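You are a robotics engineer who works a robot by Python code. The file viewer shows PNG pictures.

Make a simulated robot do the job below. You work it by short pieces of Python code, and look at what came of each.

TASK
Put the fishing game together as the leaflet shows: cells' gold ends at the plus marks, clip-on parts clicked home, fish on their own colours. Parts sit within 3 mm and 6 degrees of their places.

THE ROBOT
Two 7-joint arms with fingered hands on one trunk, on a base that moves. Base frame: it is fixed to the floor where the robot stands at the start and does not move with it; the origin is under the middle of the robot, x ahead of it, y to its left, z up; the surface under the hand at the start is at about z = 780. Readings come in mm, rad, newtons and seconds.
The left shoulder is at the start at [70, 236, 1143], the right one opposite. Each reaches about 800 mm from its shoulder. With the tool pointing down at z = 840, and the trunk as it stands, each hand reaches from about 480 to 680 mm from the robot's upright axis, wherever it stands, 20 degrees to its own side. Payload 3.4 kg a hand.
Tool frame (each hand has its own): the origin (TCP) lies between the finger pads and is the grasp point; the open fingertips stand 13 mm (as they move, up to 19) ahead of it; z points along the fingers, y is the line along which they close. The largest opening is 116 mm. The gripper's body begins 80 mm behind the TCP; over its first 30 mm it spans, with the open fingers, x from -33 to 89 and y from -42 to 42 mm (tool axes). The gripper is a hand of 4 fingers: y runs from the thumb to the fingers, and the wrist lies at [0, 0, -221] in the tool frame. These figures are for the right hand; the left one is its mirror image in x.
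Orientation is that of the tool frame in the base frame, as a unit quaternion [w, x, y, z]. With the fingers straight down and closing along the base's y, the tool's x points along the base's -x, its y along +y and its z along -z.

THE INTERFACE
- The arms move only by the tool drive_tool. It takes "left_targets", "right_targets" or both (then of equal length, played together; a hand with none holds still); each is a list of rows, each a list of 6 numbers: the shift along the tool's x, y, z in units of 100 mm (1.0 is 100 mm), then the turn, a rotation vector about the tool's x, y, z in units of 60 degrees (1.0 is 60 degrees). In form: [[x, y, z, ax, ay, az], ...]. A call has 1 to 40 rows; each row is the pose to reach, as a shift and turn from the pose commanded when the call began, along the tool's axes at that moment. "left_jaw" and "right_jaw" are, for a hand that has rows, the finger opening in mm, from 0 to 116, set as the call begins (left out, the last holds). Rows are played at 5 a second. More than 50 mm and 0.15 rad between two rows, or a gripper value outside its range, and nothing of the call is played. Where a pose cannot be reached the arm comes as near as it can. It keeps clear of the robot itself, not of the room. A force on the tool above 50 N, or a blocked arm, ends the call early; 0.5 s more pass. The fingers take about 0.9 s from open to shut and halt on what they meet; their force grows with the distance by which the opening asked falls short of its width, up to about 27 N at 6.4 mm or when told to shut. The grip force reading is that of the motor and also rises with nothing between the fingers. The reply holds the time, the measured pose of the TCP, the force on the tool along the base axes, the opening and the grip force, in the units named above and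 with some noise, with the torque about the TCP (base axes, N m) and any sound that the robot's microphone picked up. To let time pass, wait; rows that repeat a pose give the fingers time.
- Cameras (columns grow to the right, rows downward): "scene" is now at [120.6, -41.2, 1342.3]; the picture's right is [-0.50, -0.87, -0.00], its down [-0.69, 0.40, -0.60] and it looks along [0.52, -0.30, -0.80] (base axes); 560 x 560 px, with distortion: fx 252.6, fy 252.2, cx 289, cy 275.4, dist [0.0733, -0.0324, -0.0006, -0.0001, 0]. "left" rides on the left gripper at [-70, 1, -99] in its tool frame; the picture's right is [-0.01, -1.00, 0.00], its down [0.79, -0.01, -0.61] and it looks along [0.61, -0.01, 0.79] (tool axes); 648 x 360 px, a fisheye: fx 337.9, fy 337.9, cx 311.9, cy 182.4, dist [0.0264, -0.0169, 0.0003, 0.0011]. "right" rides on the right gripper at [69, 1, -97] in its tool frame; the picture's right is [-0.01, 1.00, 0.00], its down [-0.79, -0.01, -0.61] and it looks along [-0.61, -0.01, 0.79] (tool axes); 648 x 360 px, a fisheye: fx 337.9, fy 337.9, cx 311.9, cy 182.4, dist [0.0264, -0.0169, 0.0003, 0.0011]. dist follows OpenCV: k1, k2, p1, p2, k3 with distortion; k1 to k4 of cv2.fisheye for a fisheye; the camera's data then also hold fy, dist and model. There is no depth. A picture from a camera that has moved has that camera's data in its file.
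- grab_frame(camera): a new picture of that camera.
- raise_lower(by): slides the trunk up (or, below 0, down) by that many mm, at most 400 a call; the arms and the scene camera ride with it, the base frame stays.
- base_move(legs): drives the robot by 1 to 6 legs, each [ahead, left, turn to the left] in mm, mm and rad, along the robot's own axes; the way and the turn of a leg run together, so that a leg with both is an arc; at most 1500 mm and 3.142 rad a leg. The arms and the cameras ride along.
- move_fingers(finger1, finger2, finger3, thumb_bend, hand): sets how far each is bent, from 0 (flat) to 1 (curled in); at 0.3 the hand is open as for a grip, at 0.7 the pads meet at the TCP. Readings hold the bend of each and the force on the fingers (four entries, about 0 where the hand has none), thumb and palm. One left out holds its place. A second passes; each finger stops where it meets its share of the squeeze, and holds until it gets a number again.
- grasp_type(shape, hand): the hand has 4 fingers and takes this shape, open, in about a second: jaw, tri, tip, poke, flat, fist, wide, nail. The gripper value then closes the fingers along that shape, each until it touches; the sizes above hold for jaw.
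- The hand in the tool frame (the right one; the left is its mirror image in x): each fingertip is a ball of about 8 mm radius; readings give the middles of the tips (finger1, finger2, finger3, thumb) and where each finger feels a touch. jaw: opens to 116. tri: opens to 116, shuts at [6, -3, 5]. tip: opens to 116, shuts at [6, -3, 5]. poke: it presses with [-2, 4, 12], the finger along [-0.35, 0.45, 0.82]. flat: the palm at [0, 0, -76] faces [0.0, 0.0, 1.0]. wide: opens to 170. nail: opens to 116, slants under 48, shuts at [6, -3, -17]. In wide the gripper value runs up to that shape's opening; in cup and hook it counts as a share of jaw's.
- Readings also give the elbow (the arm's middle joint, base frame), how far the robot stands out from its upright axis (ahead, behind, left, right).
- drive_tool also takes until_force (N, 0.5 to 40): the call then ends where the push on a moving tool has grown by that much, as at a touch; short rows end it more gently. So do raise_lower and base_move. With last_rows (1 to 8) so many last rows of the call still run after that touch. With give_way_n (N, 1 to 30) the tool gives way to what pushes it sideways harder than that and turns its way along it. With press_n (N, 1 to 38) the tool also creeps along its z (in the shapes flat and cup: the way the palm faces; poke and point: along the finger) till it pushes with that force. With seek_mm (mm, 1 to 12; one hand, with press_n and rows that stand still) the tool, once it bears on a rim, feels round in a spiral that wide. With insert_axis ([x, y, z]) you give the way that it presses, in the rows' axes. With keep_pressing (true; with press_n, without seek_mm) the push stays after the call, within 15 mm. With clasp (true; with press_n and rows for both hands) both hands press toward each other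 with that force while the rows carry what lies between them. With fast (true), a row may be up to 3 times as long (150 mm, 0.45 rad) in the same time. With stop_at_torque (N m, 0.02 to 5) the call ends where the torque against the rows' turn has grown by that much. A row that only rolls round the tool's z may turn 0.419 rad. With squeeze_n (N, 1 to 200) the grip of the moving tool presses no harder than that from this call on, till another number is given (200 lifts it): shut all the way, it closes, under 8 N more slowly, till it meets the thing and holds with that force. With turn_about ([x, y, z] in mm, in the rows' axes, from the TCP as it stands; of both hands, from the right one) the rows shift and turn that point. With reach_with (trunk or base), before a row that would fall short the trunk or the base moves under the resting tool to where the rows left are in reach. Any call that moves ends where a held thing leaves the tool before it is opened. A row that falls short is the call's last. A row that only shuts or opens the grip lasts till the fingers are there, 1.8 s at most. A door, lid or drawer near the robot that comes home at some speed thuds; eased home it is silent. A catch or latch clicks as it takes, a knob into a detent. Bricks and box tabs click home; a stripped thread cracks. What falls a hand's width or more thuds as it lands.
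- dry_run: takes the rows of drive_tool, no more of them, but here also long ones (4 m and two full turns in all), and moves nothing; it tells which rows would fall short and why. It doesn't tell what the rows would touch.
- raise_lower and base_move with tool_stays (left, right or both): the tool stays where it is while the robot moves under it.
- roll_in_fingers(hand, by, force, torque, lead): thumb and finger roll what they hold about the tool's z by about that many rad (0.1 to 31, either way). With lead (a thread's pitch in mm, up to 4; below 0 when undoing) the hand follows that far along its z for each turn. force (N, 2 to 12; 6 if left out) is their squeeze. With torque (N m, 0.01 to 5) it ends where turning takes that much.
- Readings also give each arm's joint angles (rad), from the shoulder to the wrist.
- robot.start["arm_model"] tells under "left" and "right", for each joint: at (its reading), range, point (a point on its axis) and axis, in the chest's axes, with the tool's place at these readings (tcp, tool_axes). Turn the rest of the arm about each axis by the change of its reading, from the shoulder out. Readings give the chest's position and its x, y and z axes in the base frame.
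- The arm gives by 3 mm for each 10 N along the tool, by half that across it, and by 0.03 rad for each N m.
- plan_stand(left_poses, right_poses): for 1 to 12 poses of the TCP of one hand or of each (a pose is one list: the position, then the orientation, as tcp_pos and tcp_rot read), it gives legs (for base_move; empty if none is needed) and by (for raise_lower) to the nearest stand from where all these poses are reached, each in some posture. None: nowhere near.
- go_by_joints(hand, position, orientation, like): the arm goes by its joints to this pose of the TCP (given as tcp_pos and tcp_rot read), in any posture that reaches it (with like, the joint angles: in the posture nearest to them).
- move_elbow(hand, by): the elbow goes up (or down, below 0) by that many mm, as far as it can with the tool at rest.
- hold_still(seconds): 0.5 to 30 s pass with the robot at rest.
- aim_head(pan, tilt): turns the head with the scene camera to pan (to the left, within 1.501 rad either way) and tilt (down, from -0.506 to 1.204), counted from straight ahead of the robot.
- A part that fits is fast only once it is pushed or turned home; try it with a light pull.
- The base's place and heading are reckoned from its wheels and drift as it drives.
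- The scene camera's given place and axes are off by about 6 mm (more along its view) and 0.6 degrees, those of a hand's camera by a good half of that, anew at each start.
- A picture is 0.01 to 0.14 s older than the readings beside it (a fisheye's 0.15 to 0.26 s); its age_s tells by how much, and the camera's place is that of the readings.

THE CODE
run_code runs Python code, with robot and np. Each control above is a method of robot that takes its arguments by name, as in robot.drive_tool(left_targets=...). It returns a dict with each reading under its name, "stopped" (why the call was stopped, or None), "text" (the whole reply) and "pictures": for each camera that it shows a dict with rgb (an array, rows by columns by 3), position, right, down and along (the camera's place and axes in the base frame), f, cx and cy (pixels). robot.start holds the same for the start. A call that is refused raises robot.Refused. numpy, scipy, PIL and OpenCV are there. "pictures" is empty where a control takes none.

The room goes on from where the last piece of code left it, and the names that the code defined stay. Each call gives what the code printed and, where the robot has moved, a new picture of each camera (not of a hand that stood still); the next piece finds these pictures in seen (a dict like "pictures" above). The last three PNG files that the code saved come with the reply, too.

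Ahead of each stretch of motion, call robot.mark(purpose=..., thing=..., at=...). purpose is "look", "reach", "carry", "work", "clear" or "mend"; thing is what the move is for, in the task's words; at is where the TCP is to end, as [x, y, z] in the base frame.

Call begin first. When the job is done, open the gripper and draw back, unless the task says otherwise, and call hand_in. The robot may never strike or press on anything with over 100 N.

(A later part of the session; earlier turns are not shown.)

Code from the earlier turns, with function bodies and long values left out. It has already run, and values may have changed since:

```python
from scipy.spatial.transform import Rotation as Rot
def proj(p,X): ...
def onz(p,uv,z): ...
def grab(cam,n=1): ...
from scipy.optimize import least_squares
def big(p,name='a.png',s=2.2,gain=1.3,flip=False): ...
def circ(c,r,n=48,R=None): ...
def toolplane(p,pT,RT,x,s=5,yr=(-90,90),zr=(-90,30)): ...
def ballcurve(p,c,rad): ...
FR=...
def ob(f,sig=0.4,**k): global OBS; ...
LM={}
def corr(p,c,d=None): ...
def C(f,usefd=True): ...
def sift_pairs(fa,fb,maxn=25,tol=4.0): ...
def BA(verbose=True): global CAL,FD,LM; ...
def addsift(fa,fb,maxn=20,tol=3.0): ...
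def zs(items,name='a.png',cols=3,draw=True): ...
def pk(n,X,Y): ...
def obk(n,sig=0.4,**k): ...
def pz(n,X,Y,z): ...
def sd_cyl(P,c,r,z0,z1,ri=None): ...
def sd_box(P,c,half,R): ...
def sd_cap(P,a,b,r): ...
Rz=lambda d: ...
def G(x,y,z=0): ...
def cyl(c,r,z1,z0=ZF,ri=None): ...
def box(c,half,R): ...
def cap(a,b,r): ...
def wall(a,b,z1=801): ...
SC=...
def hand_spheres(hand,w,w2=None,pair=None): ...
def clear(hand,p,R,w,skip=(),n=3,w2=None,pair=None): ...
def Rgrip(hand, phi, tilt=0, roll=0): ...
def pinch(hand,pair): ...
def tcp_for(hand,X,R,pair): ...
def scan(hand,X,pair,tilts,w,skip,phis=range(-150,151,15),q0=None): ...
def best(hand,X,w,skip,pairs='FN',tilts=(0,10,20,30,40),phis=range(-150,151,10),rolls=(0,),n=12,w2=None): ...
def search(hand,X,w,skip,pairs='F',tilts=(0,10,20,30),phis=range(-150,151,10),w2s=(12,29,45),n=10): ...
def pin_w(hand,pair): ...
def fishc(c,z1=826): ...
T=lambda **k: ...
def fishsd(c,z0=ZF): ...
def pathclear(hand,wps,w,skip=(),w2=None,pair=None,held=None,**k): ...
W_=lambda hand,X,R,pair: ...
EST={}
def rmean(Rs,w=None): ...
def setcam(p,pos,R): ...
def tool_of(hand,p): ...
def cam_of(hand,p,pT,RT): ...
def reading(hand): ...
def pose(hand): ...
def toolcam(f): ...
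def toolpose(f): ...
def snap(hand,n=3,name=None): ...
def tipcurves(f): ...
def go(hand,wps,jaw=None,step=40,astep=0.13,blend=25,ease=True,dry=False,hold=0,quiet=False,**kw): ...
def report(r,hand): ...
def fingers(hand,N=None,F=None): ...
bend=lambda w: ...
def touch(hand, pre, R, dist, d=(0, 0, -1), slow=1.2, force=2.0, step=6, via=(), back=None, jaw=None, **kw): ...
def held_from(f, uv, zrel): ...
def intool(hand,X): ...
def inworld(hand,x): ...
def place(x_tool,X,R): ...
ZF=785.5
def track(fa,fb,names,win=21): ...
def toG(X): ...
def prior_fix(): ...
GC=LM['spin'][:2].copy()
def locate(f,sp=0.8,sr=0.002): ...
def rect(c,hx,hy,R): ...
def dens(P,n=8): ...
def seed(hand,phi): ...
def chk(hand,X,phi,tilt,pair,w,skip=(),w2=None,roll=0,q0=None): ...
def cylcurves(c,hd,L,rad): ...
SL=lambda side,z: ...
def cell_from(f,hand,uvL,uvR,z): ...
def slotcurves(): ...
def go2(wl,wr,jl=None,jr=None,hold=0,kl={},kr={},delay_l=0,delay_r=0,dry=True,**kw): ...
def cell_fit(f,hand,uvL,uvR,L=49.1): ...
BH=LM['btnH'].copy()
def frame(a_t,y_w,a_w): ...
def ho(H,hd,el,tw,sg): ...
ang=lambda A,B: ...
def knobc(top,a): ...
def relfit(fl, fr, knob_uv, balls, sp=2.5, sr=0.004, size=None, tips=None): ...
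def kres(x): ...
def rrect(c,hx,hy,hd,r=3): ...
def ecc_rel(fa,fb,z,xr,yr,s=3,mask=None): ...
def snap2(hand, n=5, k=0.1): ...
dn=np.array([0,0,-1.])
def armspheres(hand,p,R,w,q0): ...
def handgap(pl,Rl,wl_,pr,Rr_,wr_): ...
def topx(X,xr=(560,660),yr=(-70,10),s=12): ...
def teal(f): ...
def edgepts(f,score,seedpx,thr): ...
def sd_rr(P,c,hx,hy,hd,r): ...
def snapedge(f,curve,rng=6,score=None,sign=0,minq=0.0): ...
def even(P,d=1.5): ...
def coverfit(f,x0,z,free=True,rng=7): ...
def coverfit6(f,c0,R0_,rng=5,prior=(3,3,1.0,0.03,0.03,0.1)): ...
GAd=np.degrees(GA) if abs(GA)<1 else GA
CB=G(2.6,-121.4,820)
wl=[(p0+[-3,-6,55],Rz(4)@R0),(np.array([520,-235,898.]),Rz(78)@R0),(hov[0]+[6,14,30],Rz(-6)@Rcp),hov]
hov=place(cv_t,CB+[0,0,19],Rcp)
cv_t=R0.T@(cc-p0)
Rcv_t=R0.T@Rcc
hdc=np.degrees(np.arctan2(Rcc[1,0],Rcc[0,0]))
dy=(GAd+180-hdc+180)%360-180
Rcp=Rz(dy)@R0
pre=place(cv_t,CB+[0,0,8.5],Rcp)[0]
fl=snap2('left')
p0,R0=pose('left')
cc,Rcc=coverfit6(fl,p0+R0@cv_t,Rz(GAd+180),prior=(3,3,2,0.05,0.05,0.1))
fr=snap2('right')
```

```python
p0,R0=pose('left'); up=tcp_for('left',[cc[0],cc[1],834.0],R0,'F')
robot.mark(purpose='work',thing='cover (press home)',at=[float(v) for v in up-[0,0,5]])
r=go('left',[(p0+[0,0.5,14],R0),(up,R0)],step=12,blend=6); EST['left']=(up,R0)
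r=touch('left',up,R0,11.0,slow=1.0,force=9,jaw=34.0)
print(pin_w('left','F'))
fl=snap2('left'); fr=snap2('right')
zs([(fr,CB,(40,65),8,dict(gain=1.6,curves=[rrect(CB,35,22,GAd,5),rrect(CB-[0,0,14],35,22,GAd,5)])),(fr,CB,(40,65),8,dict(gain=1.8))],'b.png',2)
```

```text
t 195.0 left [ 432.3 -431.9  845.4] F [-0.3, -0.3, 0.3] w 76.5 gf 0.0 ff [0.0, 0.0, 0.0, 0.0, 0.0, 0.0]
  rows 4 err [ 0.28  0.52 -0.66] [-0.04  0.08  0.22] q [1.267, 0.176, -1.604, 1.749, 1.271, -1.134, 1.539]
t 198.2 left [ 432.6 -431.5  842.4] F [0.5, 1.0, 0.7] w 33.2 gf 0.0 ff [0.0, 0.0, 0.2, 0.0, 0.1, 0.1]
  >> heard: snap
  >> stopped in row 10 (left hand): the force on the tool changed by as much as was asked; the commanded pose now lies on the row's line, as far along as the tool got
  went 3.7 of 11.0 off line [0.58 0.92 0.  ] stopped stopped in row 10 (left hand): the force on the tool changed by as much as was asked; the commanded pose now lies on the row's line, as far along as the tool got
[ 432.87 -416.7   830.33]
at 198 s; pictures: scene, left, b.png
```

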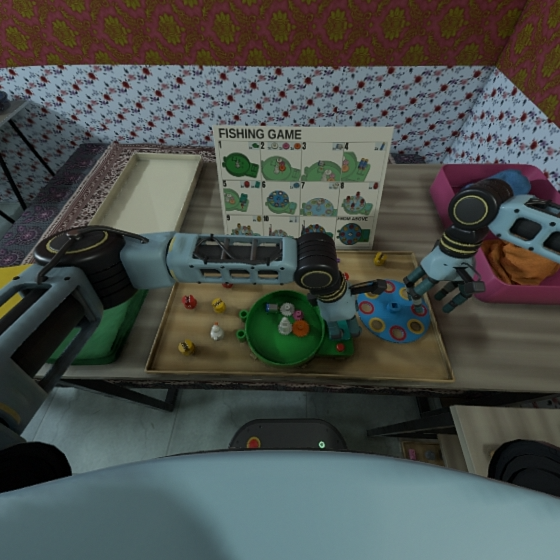

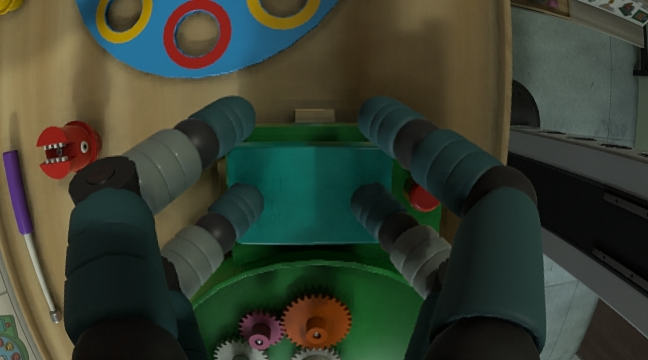

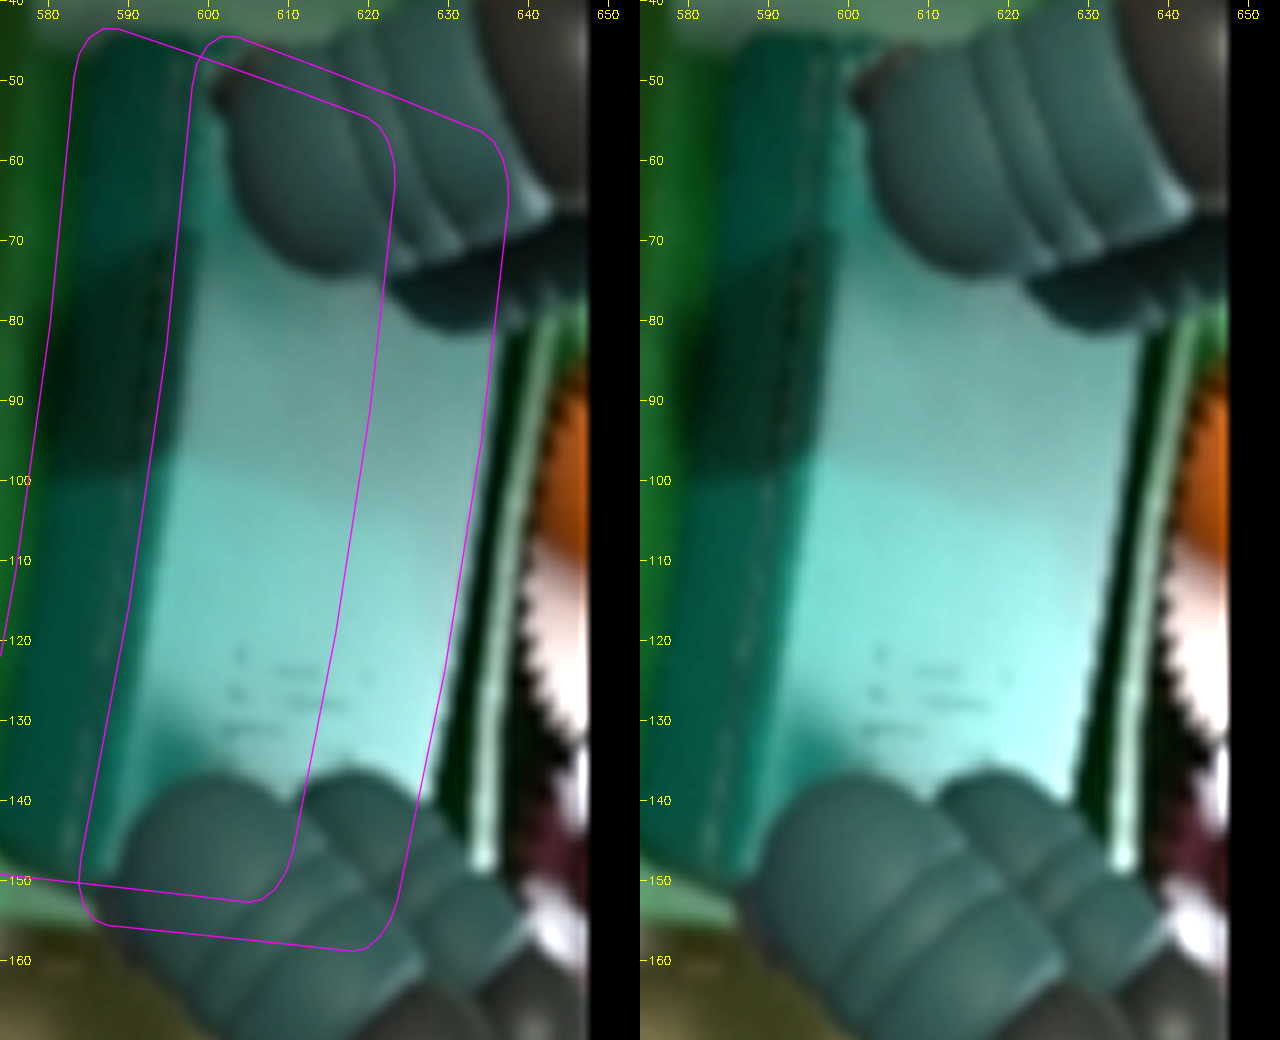

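```python
SC['cover']=box(G(2.6,-121.4,813),[35,22,7],Rz(GAd))
for k in ('cellL','cellR','wN','wF'): SC.pop(k,None)
dk=np.array([421.3,-139.8,803.])
def views(X,maxd=330,marg=25,hands='lr'):
    out=[]
    for f,(cam,p) in FR.items():
        if cam=='scene' or cam[0] not in hands: continue
        c=C(f); d=X-c['position']; 
        if d@c['along']<=0: continue
        u=proj(c,X)[0]; D=np.linalg.norm(d)
        if marg<u[0]<648-marg and marg<u[1]<360-marg and D<maxd: out.append((round(D),f,round(np.degrees(np.arccos(-d[2]/D))),round(np.degrees(np.arctan2(d[1],d[0]))),u.round().tolist()))
    return sorted(out)
V=views(dk); print(V)
zs([(v[1],dk,int(338*27/v[0]),380/int(338*27/v[0])/2,dict(gain=1.3)) for v in V[:20]],'a.png',5)
```

```text
[(152, 'l13', 36, 3, [373.0, 313.0]), (155, 'l3', 44, -129, [386.0, 284.0]), (155, 'l4', 44, -130, [385.0, 284.0]), (155, 'l5', 43, -130, [381.0, 279.0]), (165, 'l12', 32, 3, [367.0, 293.0]), (165, 'l2', 40, -129, [381.0, 258.0]), (189, 'l6', 34, -130, [367.0, 228.0]), (190, 'r30', 39, 96, [550.0, 67.0]), (192, 'r31', 39, 96, [548.0, 67.0]), (198, 'l9', 48, 89, [610.0, 27.0]), (202, 'l8', 47, 88, [603.0, 29.0]), (206, 'r29', 36, 96, [533.0, 67.0]), (226, 'l51', 42, 125, [558.0, 28.0]), (227, 'l49', 41, 125, [557.0, 29.0]), (227, 'l50', 41, 125, [557.0, 29.0]), (232, 'L3', 52, -95, [287.0, 268.0]), (263, 'L2', 43, -96, [285.0, 215.0])]
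at 198 s; pictures: a.png
```

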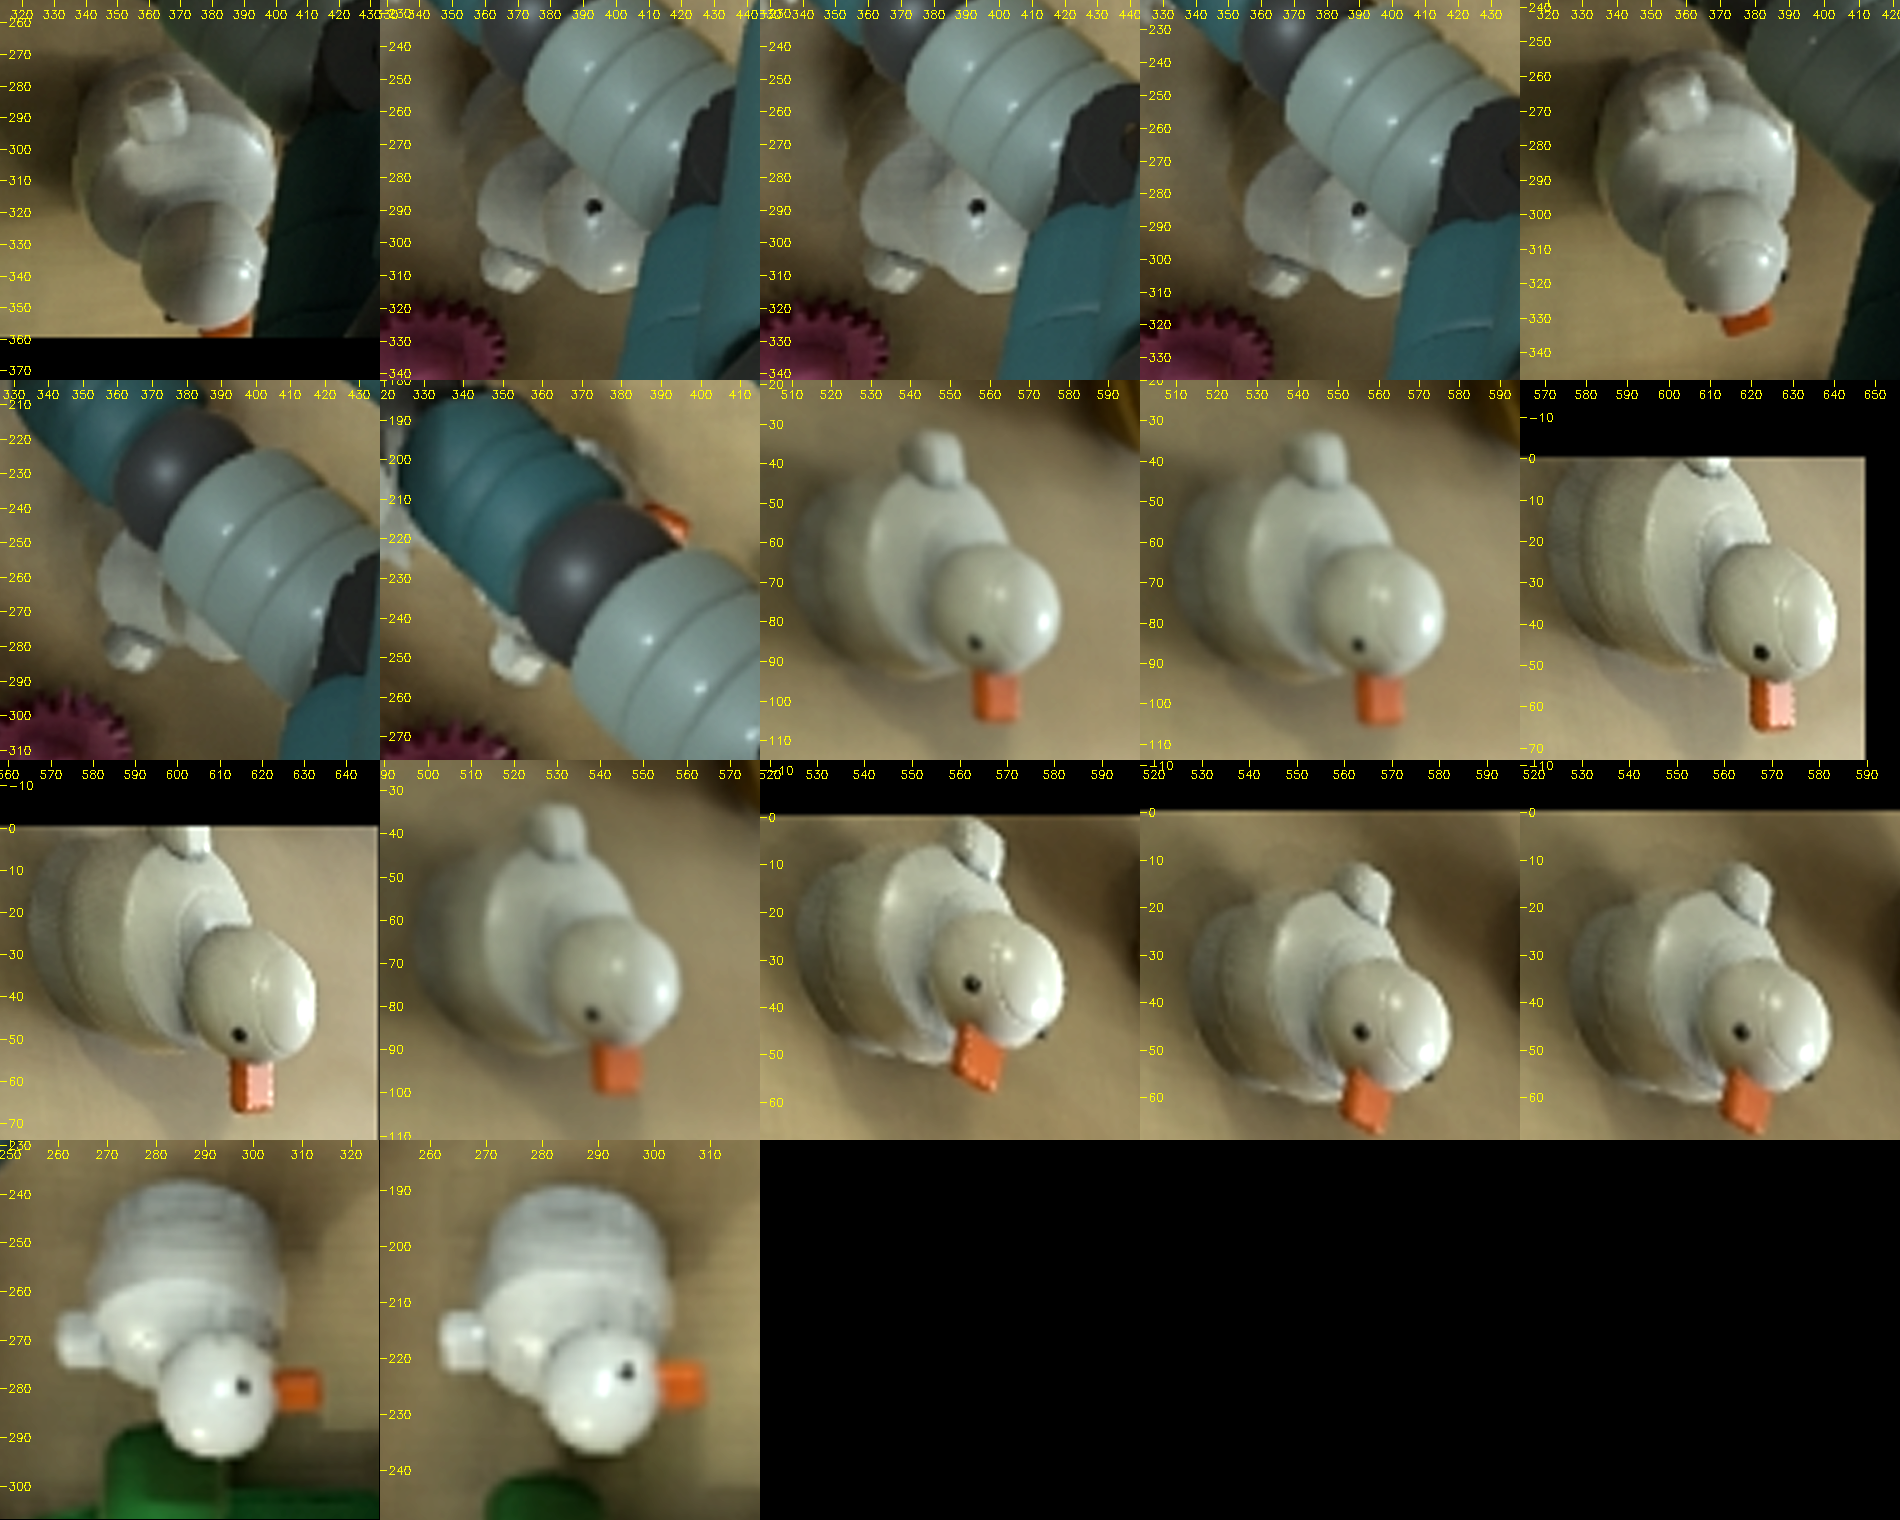

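```python
sp=np.r_[GC,838]; V=views(sp,300,12); print(V)
sq=[dens(rect(sp,5.72,5.72,Rz(GAd))),dens(rect(sp-[0,0,17],5.72,5.72,Rz(GAd))),circ(sp-[0,0,17],10.5),circ(sp+[0,0,6],4.2)]
sel=[v for v in V if int(''.join(c for c in v[1] if c.isdigit()) or 0)>=23][:12]
zs([(v[1],sp-[0,0,5],int(338*20/v[0]),470/int(338*20/v[0])/2,dict(gain=1.3,curves=sq)) for v in sel],'a.png',4)
dc=np.array([421.3,-139.8]); prof=[(12,0),(12,7),(12.8,9),(13,17),(9,23)]
cv=[circ([*dc,ZF+h],r_) for r_,h in prof]
zs([(f_,dk,int(338*27/d_),620/int(338*27/d_)/2,dict(gain=1.3,curves=cv)) for d_,f_ in ((165,'l12'),(190,'r30'),(202,'l8'),(226,'l51'),(232,'L3'),(263,'L2'))],'b.png',3)
```

```text
[(84, 'l10', 12, -21, [297.0, 103.0]), (84, 'l11', 12, -20, [298.0, 101.0]), (92, 'l17', 6, -177, [279.0, 90.0]), (98, 'l9', 10, -24, [296.0, 92.0]), (103, 'l8', 10, -20, [299.0, 93.0]), (106, 'l18', 6, -178, [282.0, 92.0]), (112, 'l16', 6, 172, [282.0, 85.0]), (113, 'l15', 6, 174, [283.0, 86.0]), (117, 'l22', 37, 69, [361.0, 320.0]), (117, 'r30', 18, -90, [209.0, 101.0]), (119, 'r31', 17, -90, [211.0, 101.0]), (134, 'l21', 32, 70, [356.0, 293.0]), (135, 'r29', 14, -92, [228.0, 97.0]), (140, 'r64', 57, 89, [113.0, 24.0]), (141, 'r60', 57, 89, [112.0, 25.0]), (141, 'r62', 57, 89, [112.0, 24.0]), (152, 'l7', 7, -21, [300.0, 72.0]), (160, 'l14', 3, -161, [292.0, 104.0]), (171, 'r58', 64, 87, [153.0, 30.0]), (196, 'r67', 54, 48, [532.0, 332.0]), (196, 'r69', 54, 48, [533.0, 334.0]), (196, 'r70', 54, 48, [533.0, 334.0]), (197, 'l57', 44, -136, [445.0, 205.0]), (198, 'l59', 44, -136, [445.0, 206.0]), (198, 'l61', 44, -136, [445.0, 206.0]), (198, 'l63', 44, -136, [445.0, 207.0]), (205, 'r68', 51, 48, [520.0, 315.0]), (206, 'r71', 53, 48, [517.0, 316.0]), (210, 'r66', 49, 48, [512.0, 306.0]), (271, 'l6', 64, -103, [550.0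, 331.0]), (285, 'r24', 49, 60, [603.0, 170.0])]
at 198 s; pictures: a.png, b.png
```

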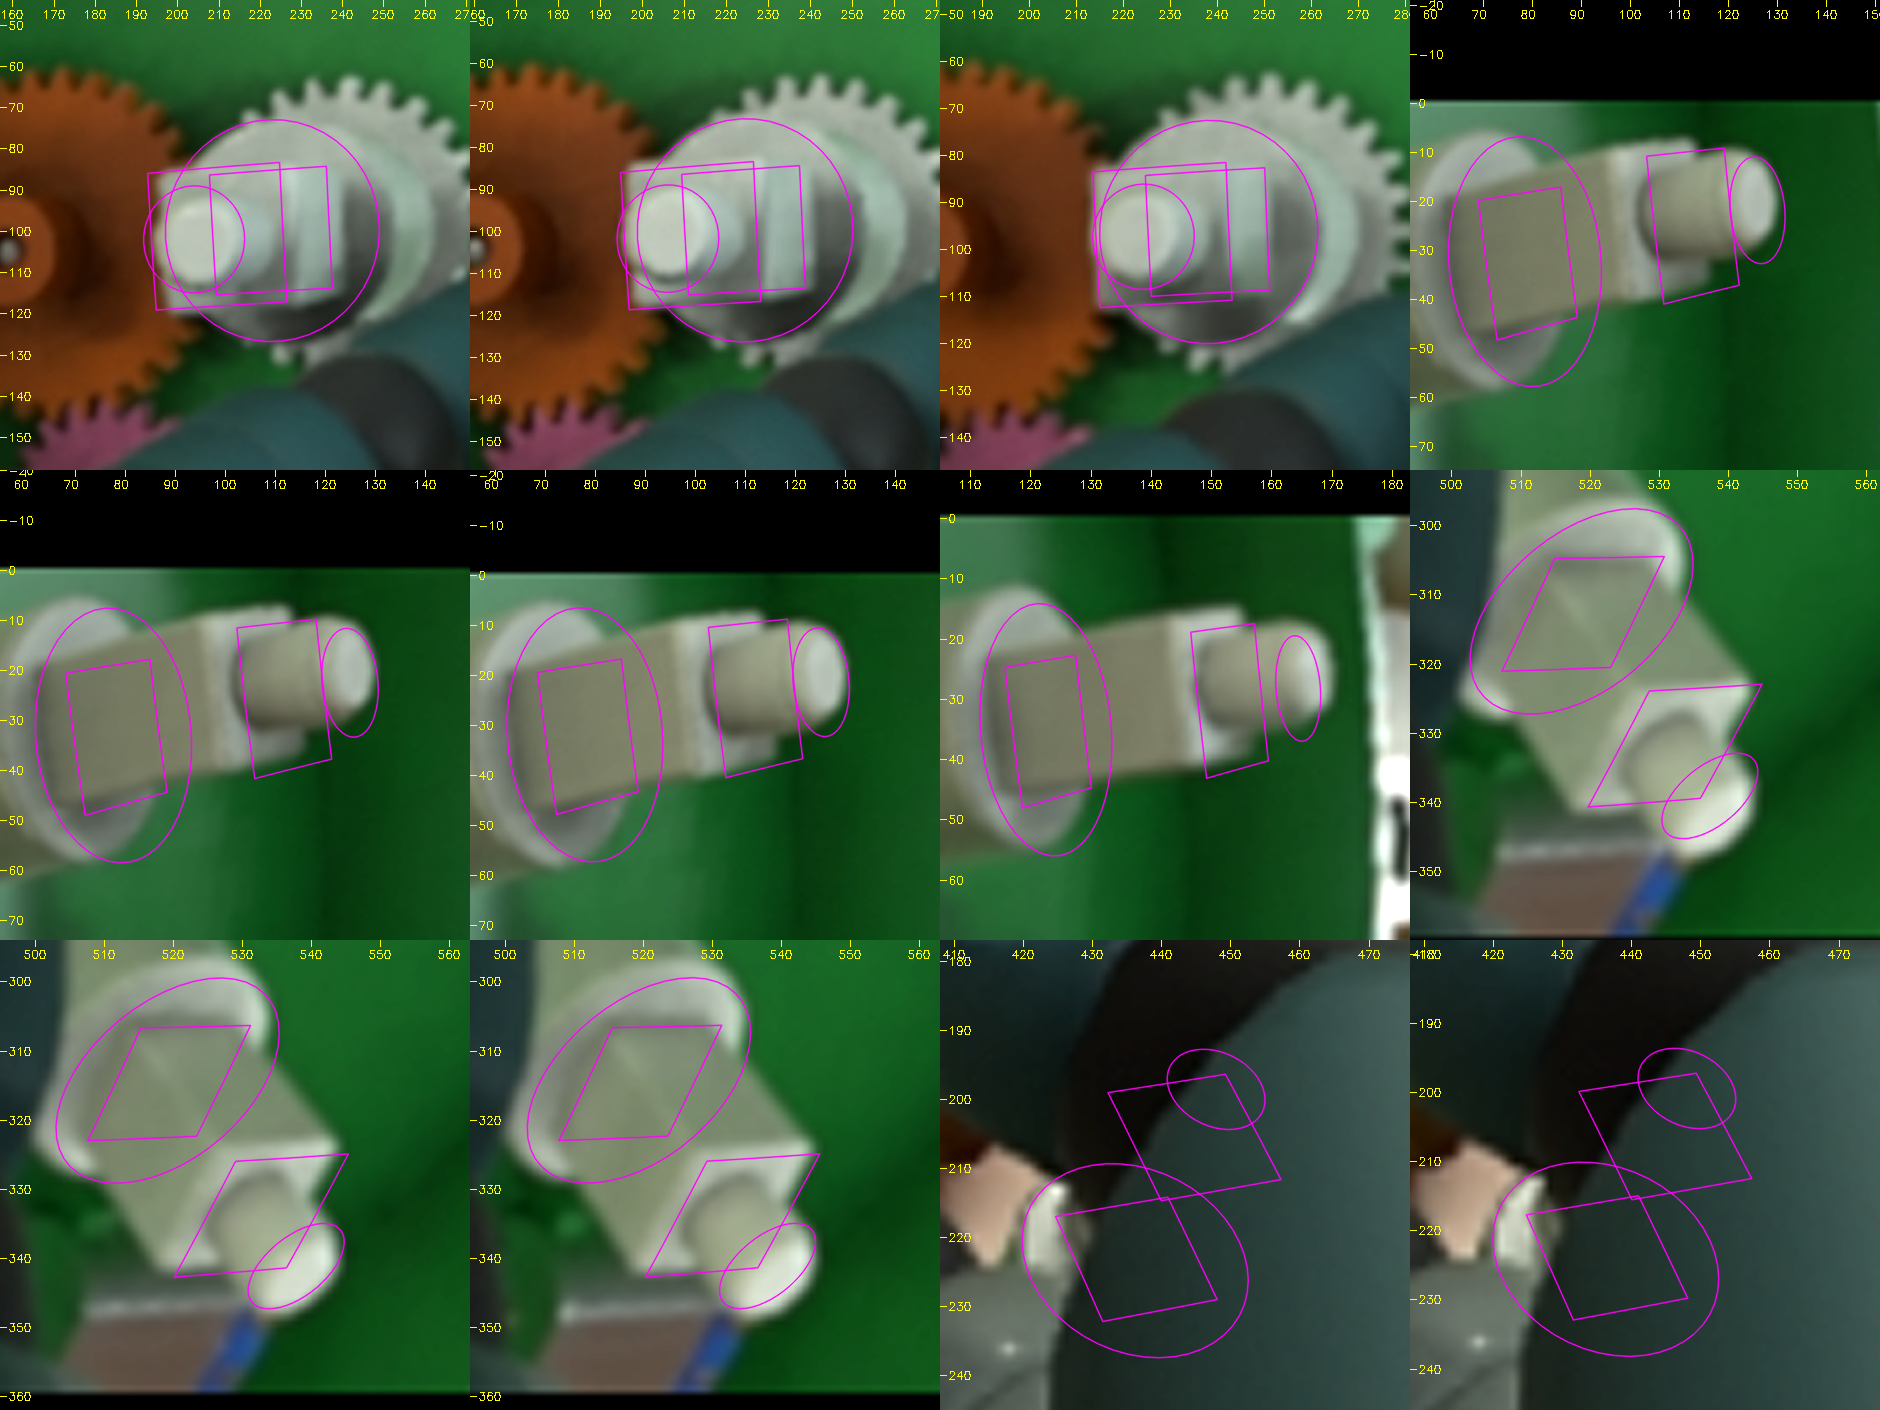

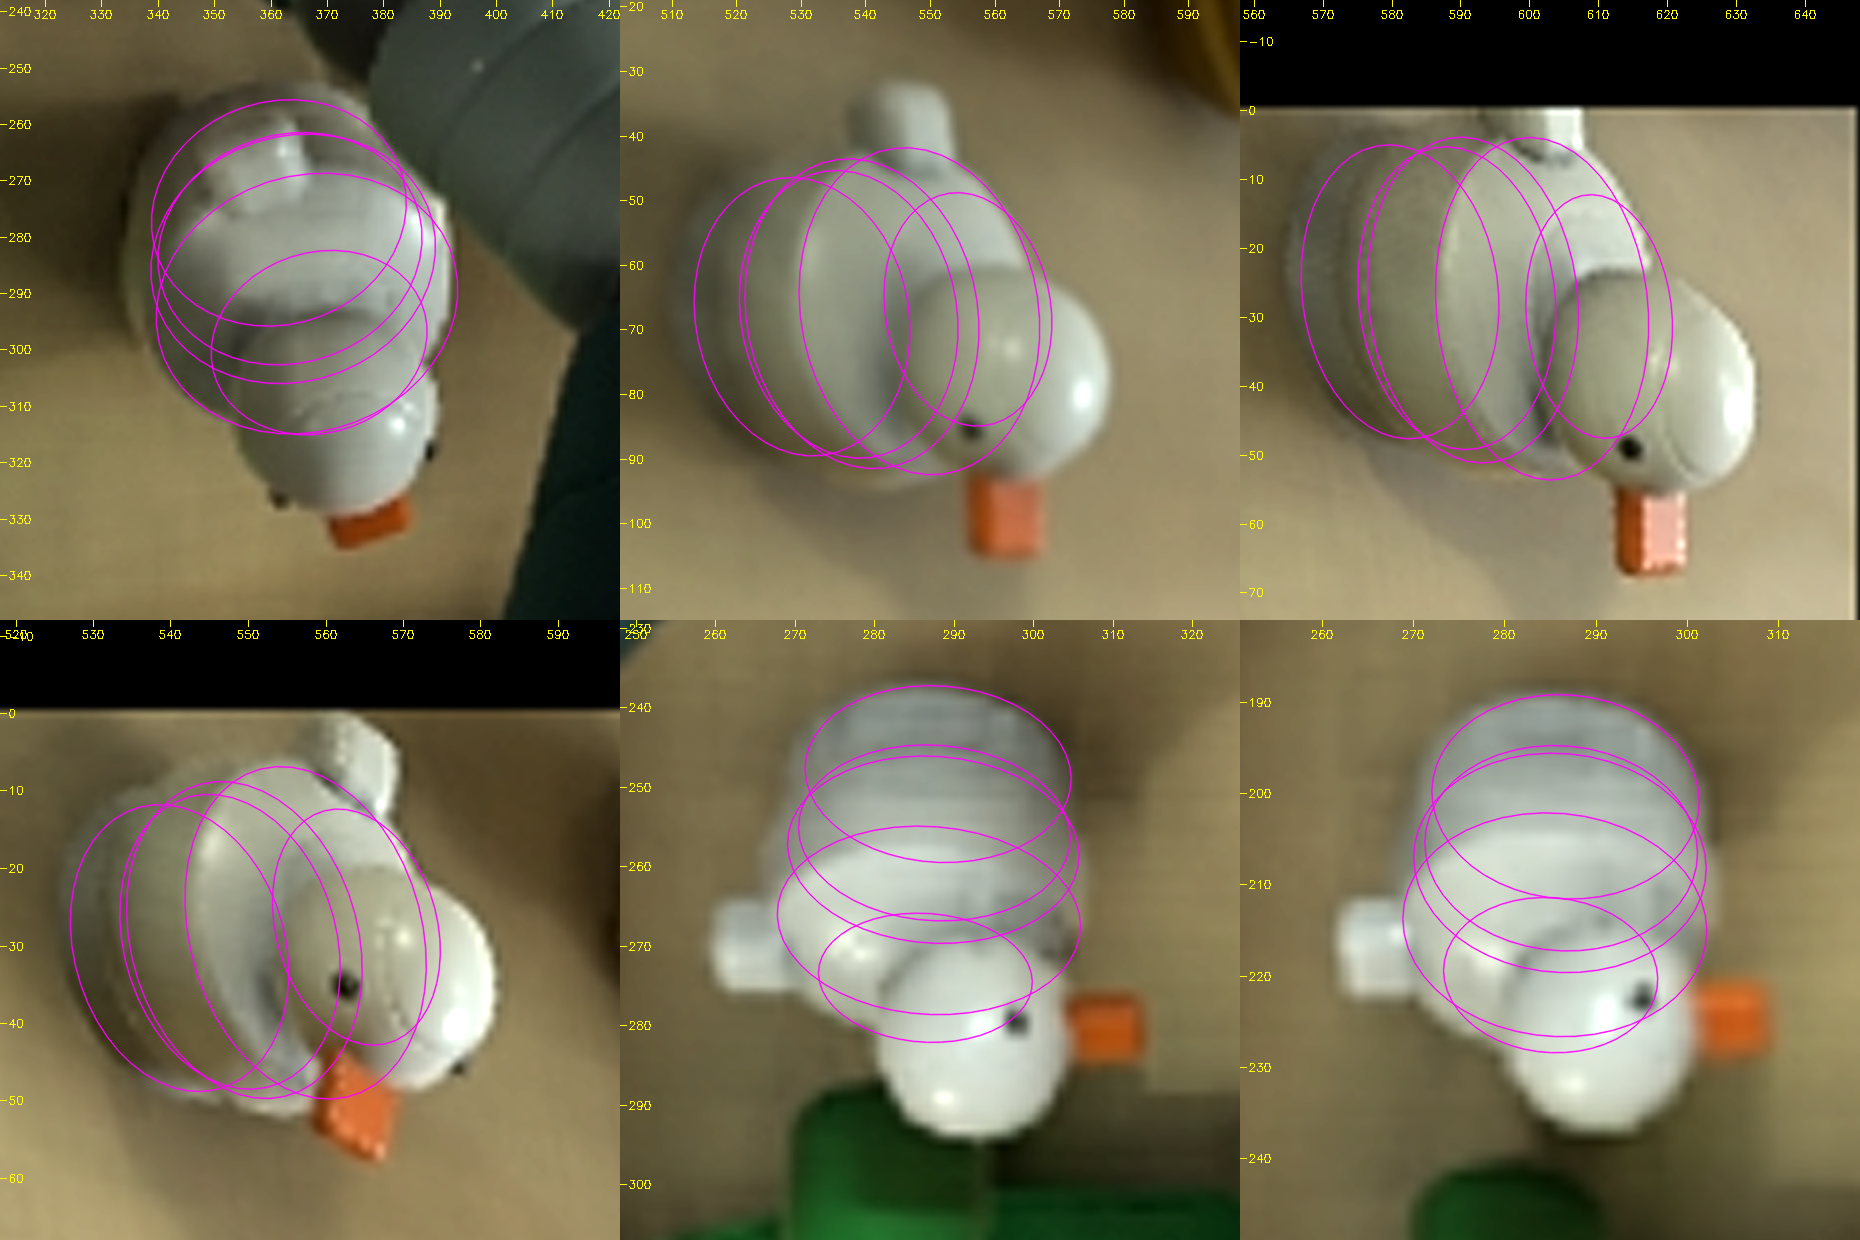

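```python
def sd_circ(P,c,r): return np.linalg.norm(P[:,:2]-c,axis=1)-r
def discfit(f,c0,yaw0,z,ks=range(8),free=False,rng=4,RR0=(62,16),verbose=True):
    x=np.array([c0[0],c0[1],yaw0,RR0[0],RR0[1]],float); im=FR[f][1]['rgb'].astype(np.float32); sc=im[...,0]-im[...,2]
    for it in range(3):
        Ps=[];K=[]
        for k in ks:
            c=x[:2]+x[3]*(Rz(x[2]+45*k)@[1,0,0])[:2]; cu=circ([*c,z],x[4],60); u=proj(C(f),cu)
            if u[:,0].max()<5 or u[:,0].min()>643 or u[:,1].max()<5 or u[:,1].min()>355: continue
            E,q=snapedge(f,cu,rng if it==0 else 2.5,sc,-1,18)
            m=(E[:,0]>3)&(E[:,0]<645)&(E[:,1]>3)&(E[:,1]<357); E=E[m]
            if len(E): Ps.append(onz(C(f),E,z)); K.append(k)
        def res(y): return np.r_[np.concatenate([sd_circ(P,y[:2]+y[3]*(Rz(y[2]+45*k)@[1,0,0])[:2],y[4]) for P,k in zip(Ps,K)]),(y[3:]-RR0)*(0.01 if free else 20)]
        s=least_squares(res,x,loss='cauchy',f_scale=0.25); x=s.x
    if verbose: print(f,x,'mad %.2f'%np.median(abs(s.fun)),[(k,len(P)) for k,P in zip(K,Ps)])
    return x
fr=snap2('right',6); print(fr)
for f_ in (fr,'r74','r24','r25','l76'):
    try: x=discfit(f_,(483.1,-557),-2.7,790.4,free=True,rng=6)
    except Exception as e: print(f_,e)
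x=discfit(fr,(483.1,-557),-2.7,790.4,free=True,rng=6)
def disccurves(c,yaw,z,Rr=62,rr=16):
    return [circ([*(np.array(c[:2])+Rr*(Rz(yaw+45*k)@[1,0,0])[:2]),z],r_) for k in range(8) for r_ in (rr,11)]+[circ([c[0],c[1],z],85,100),circ([c[0],c[1],z+16.3],13.2),dens(rect([c[0],c[1],z+16.3],6.2,6.2,Rz(yaw)))]
zs([(fr,(390,150),(150,140),5,dict(gain=1.5,curves=disccurves(x,x[2],790.4,x[3],x[4])))],'a.png',1)
```

```text
r84
r84 [ 483.16 -555.78   -2.6    62.18   18.37] mad 0.06 [(0, 33), (1, 8), (2, 27), (3, 60), (4, 60), (5, 60), (6, 60), (7, 60)]
r74 [ 483.79 -555.49   -2.61   62.12   18.35] mad 0.07 [(0, 33), (1, 7), (2, 27), (3, 60), (4, 60), (5, 60), (6, 60), (7, 60)]
r24 [ 483.05 -557.45   -2.66   62.09   18.26] mad 0.08 [(0, 19), (1, 60), (2, 60), (3, 60), (4, 60), (5, 60), (6, 60), (7, 28)]
r25 [ 483.09 -557.3    -2.62   62.06   18.34] mad 0.06 [(2, 27), (3, 60), (4, 46), (5, 4)]
l76 [ 483.22 -556.24   -2.77   62.02   18.36] mad 0.01 [(1, 22), (2, 35)]
r84 [ 483.16 -555.78   -2.6    62.18   18.37] mad 0.06 [(0, 33), (1, 8), (2, 27), (3, 60), (4, 60), (5, 60), (6, 60), (7, 60)]
at 198 s; pictures: a.png
```

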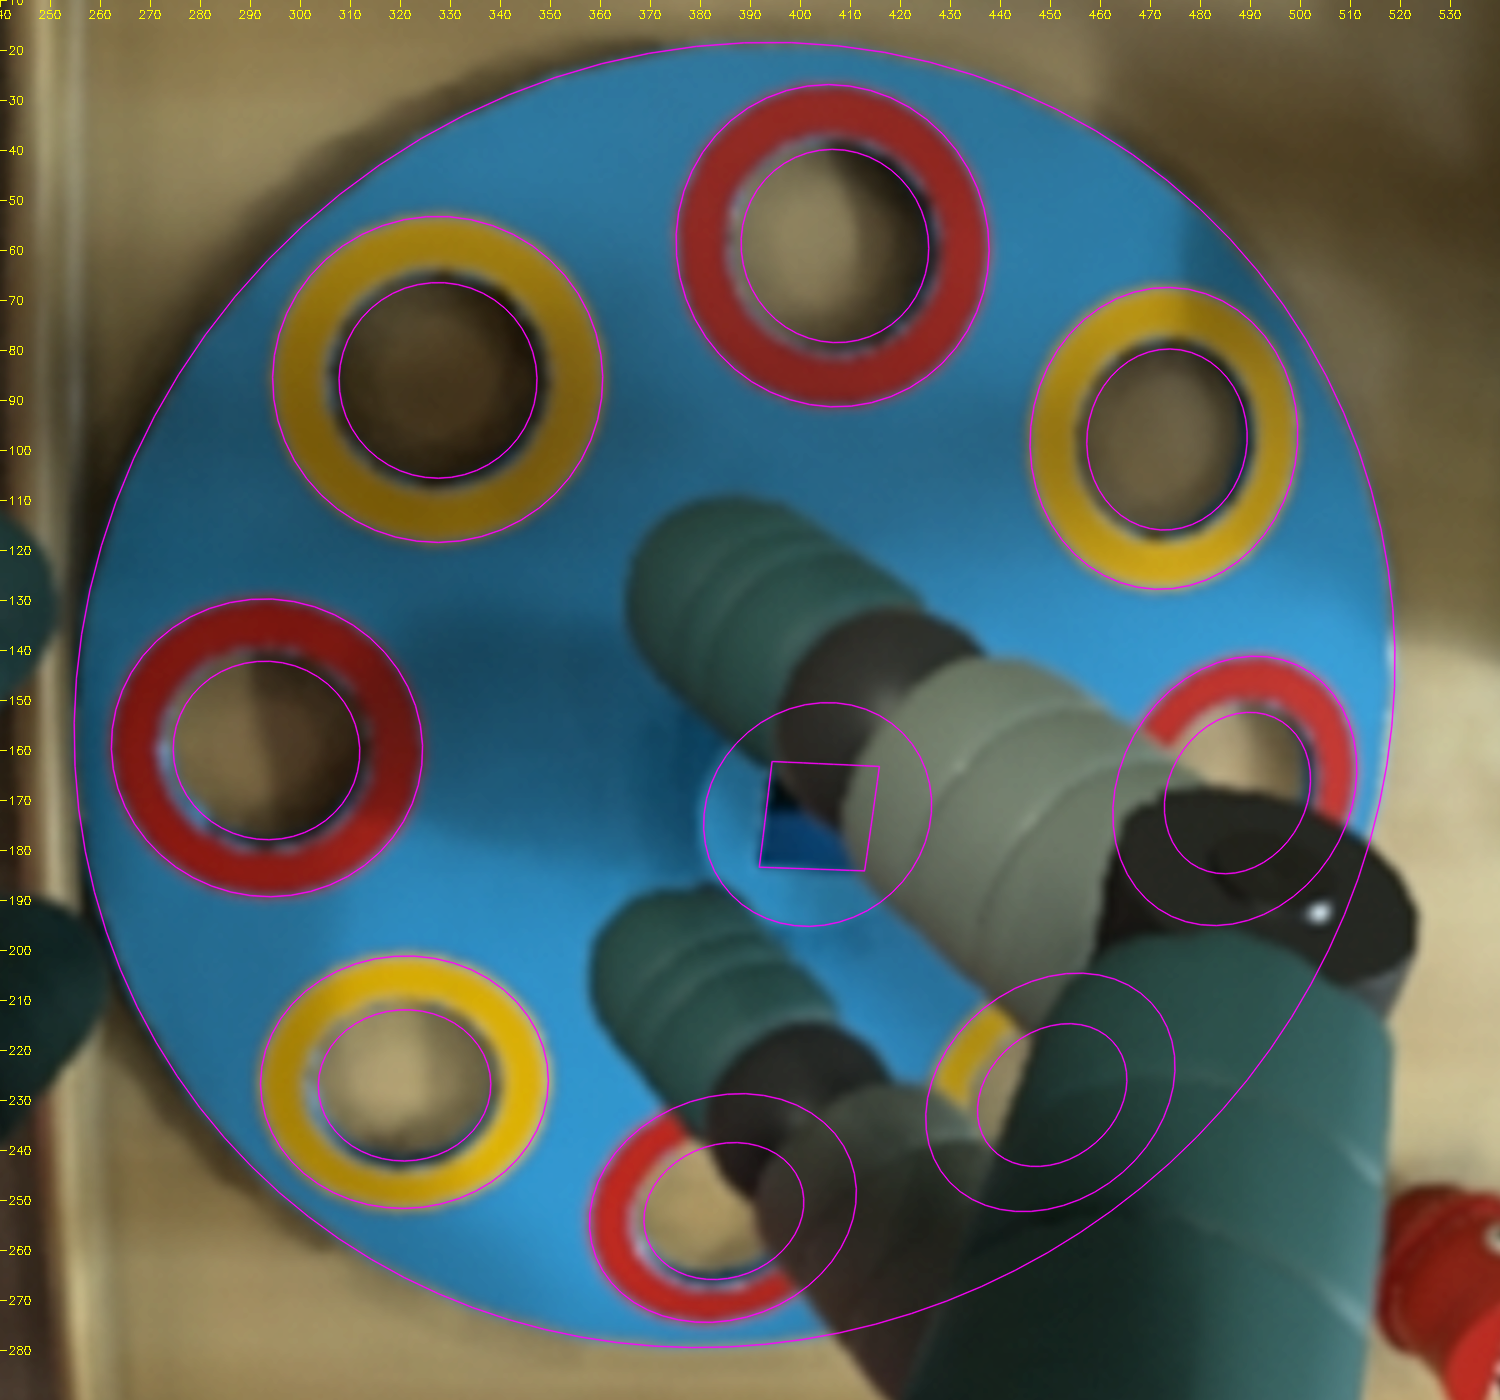

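```python
DC=x[:2].copy(); DY=x[2]
Rd=Rgrip('right',-2,16)
wr=[W_('right',[DC[0],DC[1]-6,832],Rd,'F'),W_('right',[DC[0],DC[1],815],Rd,'F'),W_('right',[DC[0],DC[1],802.0],Rd,'F')]
Rdk=Rgrip('left',1.5,16); hovD=W_('left',[421.3,-132,850],Rdk,'F')
p0,R0=pose('left')
wl=[(p0+[0,8,45],Rz(-4)@R0),(np.array([418,-270,893.]),Rgrip('left',40,19)),(hovD[0]+[0,-15,22],Rgrip('left',5,16)),hovD]
SC['duck']=lambda P:np.minimum(sd_cyl(P,np.array([421.3,-139.8]),14,ZF,809),sd_cyl(P,np.array([426,-139.6]),8.5,ZF,824))
print(pathclear('left',wl,40,skip=('cover',)),pathclear('right',wr,37))
place_d=W_('right',[GC[0],GC[1],835],Rd,'F'); place_d2=W_('right',[GC[0],GC[1],875],Rd,'F')
print(handgap(*hovD,40,*place_d,30),handgap(*hovD,40,*place_d2,30))
chk('left',[421.3,-139.8,798],1.5,16,'F',38,('floor',)); chk('left',[GC[0],GC[1],852],-92,16,'F',30,('floor',)); chk('right',[GC[0],GC[1],835],-2,16,'F',30,('floor',))
robot.mark(purpose='reach',thing='disc',at=[float(v) for v in wr[-1][0]])
r=go2(wl,wr,jl=40,jr=37,hold=1,kr=dict(step=11,blend=10),delay_r=3)
EST['right']=(0.7*wr[-1][0]+0.3*reading('right')[0],Rd)
fr=snap2('right'); fl=snap2('left'); print(fr,fl)
x=discfit(fr,DC,DY,790.4,free=True,rng=6,RR0=(62.1,18.35)); print(pin_w('right','F'))
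zs([(fr,(310,190),(200,170),4,dict(gain=1.5,curves=disccurves(x,x[2],790.4,x[3],x[4])))],'a.png',1); big(FR[fl][1],'b.png')
```

```text
[(17.3, 'knob', 'tipF', [432.0, -431.0, 849.0]), (20.9, 'duck', 'tipF', [404.0, -132.0, 860.0]), (23.1, 'deck', 'tipF', [432.0, -431.0, 849.0]), (28.4, 'sp3', 'tipF', [419.0, -286.0, 892.0])] [(1.0, 'disc', 'tipF', [466.0, -555.0, 812.0]), (4.7, 'dhub', 'tipF', [466.0, -555.0, 812.0]), (8.5, 'floor', 'tipF', [466.0, -555.0, 812.0]), (41.7, 'wallR', 'tipF', [466.0, -599.0, 855.0])]
42.797135528709845 43.991917723986944
left F phi 2 tilt 16 [(-0.2, 'yA', 'midN'), (5.1, 'HN', 'midF'), (5.2, 'duck', 'tipF')] ik 0.47 [ 1.24  0.87 -1.64  2.04  1.5  -1.48 -0.36]
left F phi -92 tilt 16 [(11.4, 'sp3', 'tipF'), (14.1, 'sp2', 'tipF'), (25.5, 'sp1', 'tipF')] ik 0.45 [ 1.64  0.14 -1.87  1.79  1.59 -1.55 -1.54]
right F phi -2 tilt 16 [(9.4, 'sp2', 'tipF'), (10.7, 'sp3', 'tipF'), (10.9, 'sp1', 'tipF')] ik 0.53 [ 1.39  0.32 -1.67  1.74  1.65 -1.48 -0.13]
t 202.3 left [ 404.4 -132.3  861.1] F [0.1, 0.6, -0.1] w 39.6 gf 0.0 ff [0.0, 0.0, 0.0, 0.0, 0.0, 0.0]
  rows 15 err [-0.02  0.14  1.06] q [1.323, 0.93, -1.566, 2.131, 1.6, -1.581, -0.337]
t 202.3 right [ 466.  -557.   814.5] F [0.4, 0.6, 0.0] w 37.2 gf 0.1 ff [0.0, 0.0, 0.1, 0.1, 0.0, 0.0]
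  rows 15 err [-0.29 -1.81  2.46] q [1.22, 1.037, -1.538, 1.827, 1.532, -1.545, -0.749]
r85 l86
r85 [ 482.71 -556.85   -2.69   62.08   18.34] mad 0.05 [(0, 60), (1, 33), (2, 21), (3, 42), (4, 60), (5, 42), (6, 16), (7, 33)]
[ 483.22 -556.26  802.65]
at 202 s; pictures: scene, right, left, a.png, b.png
```

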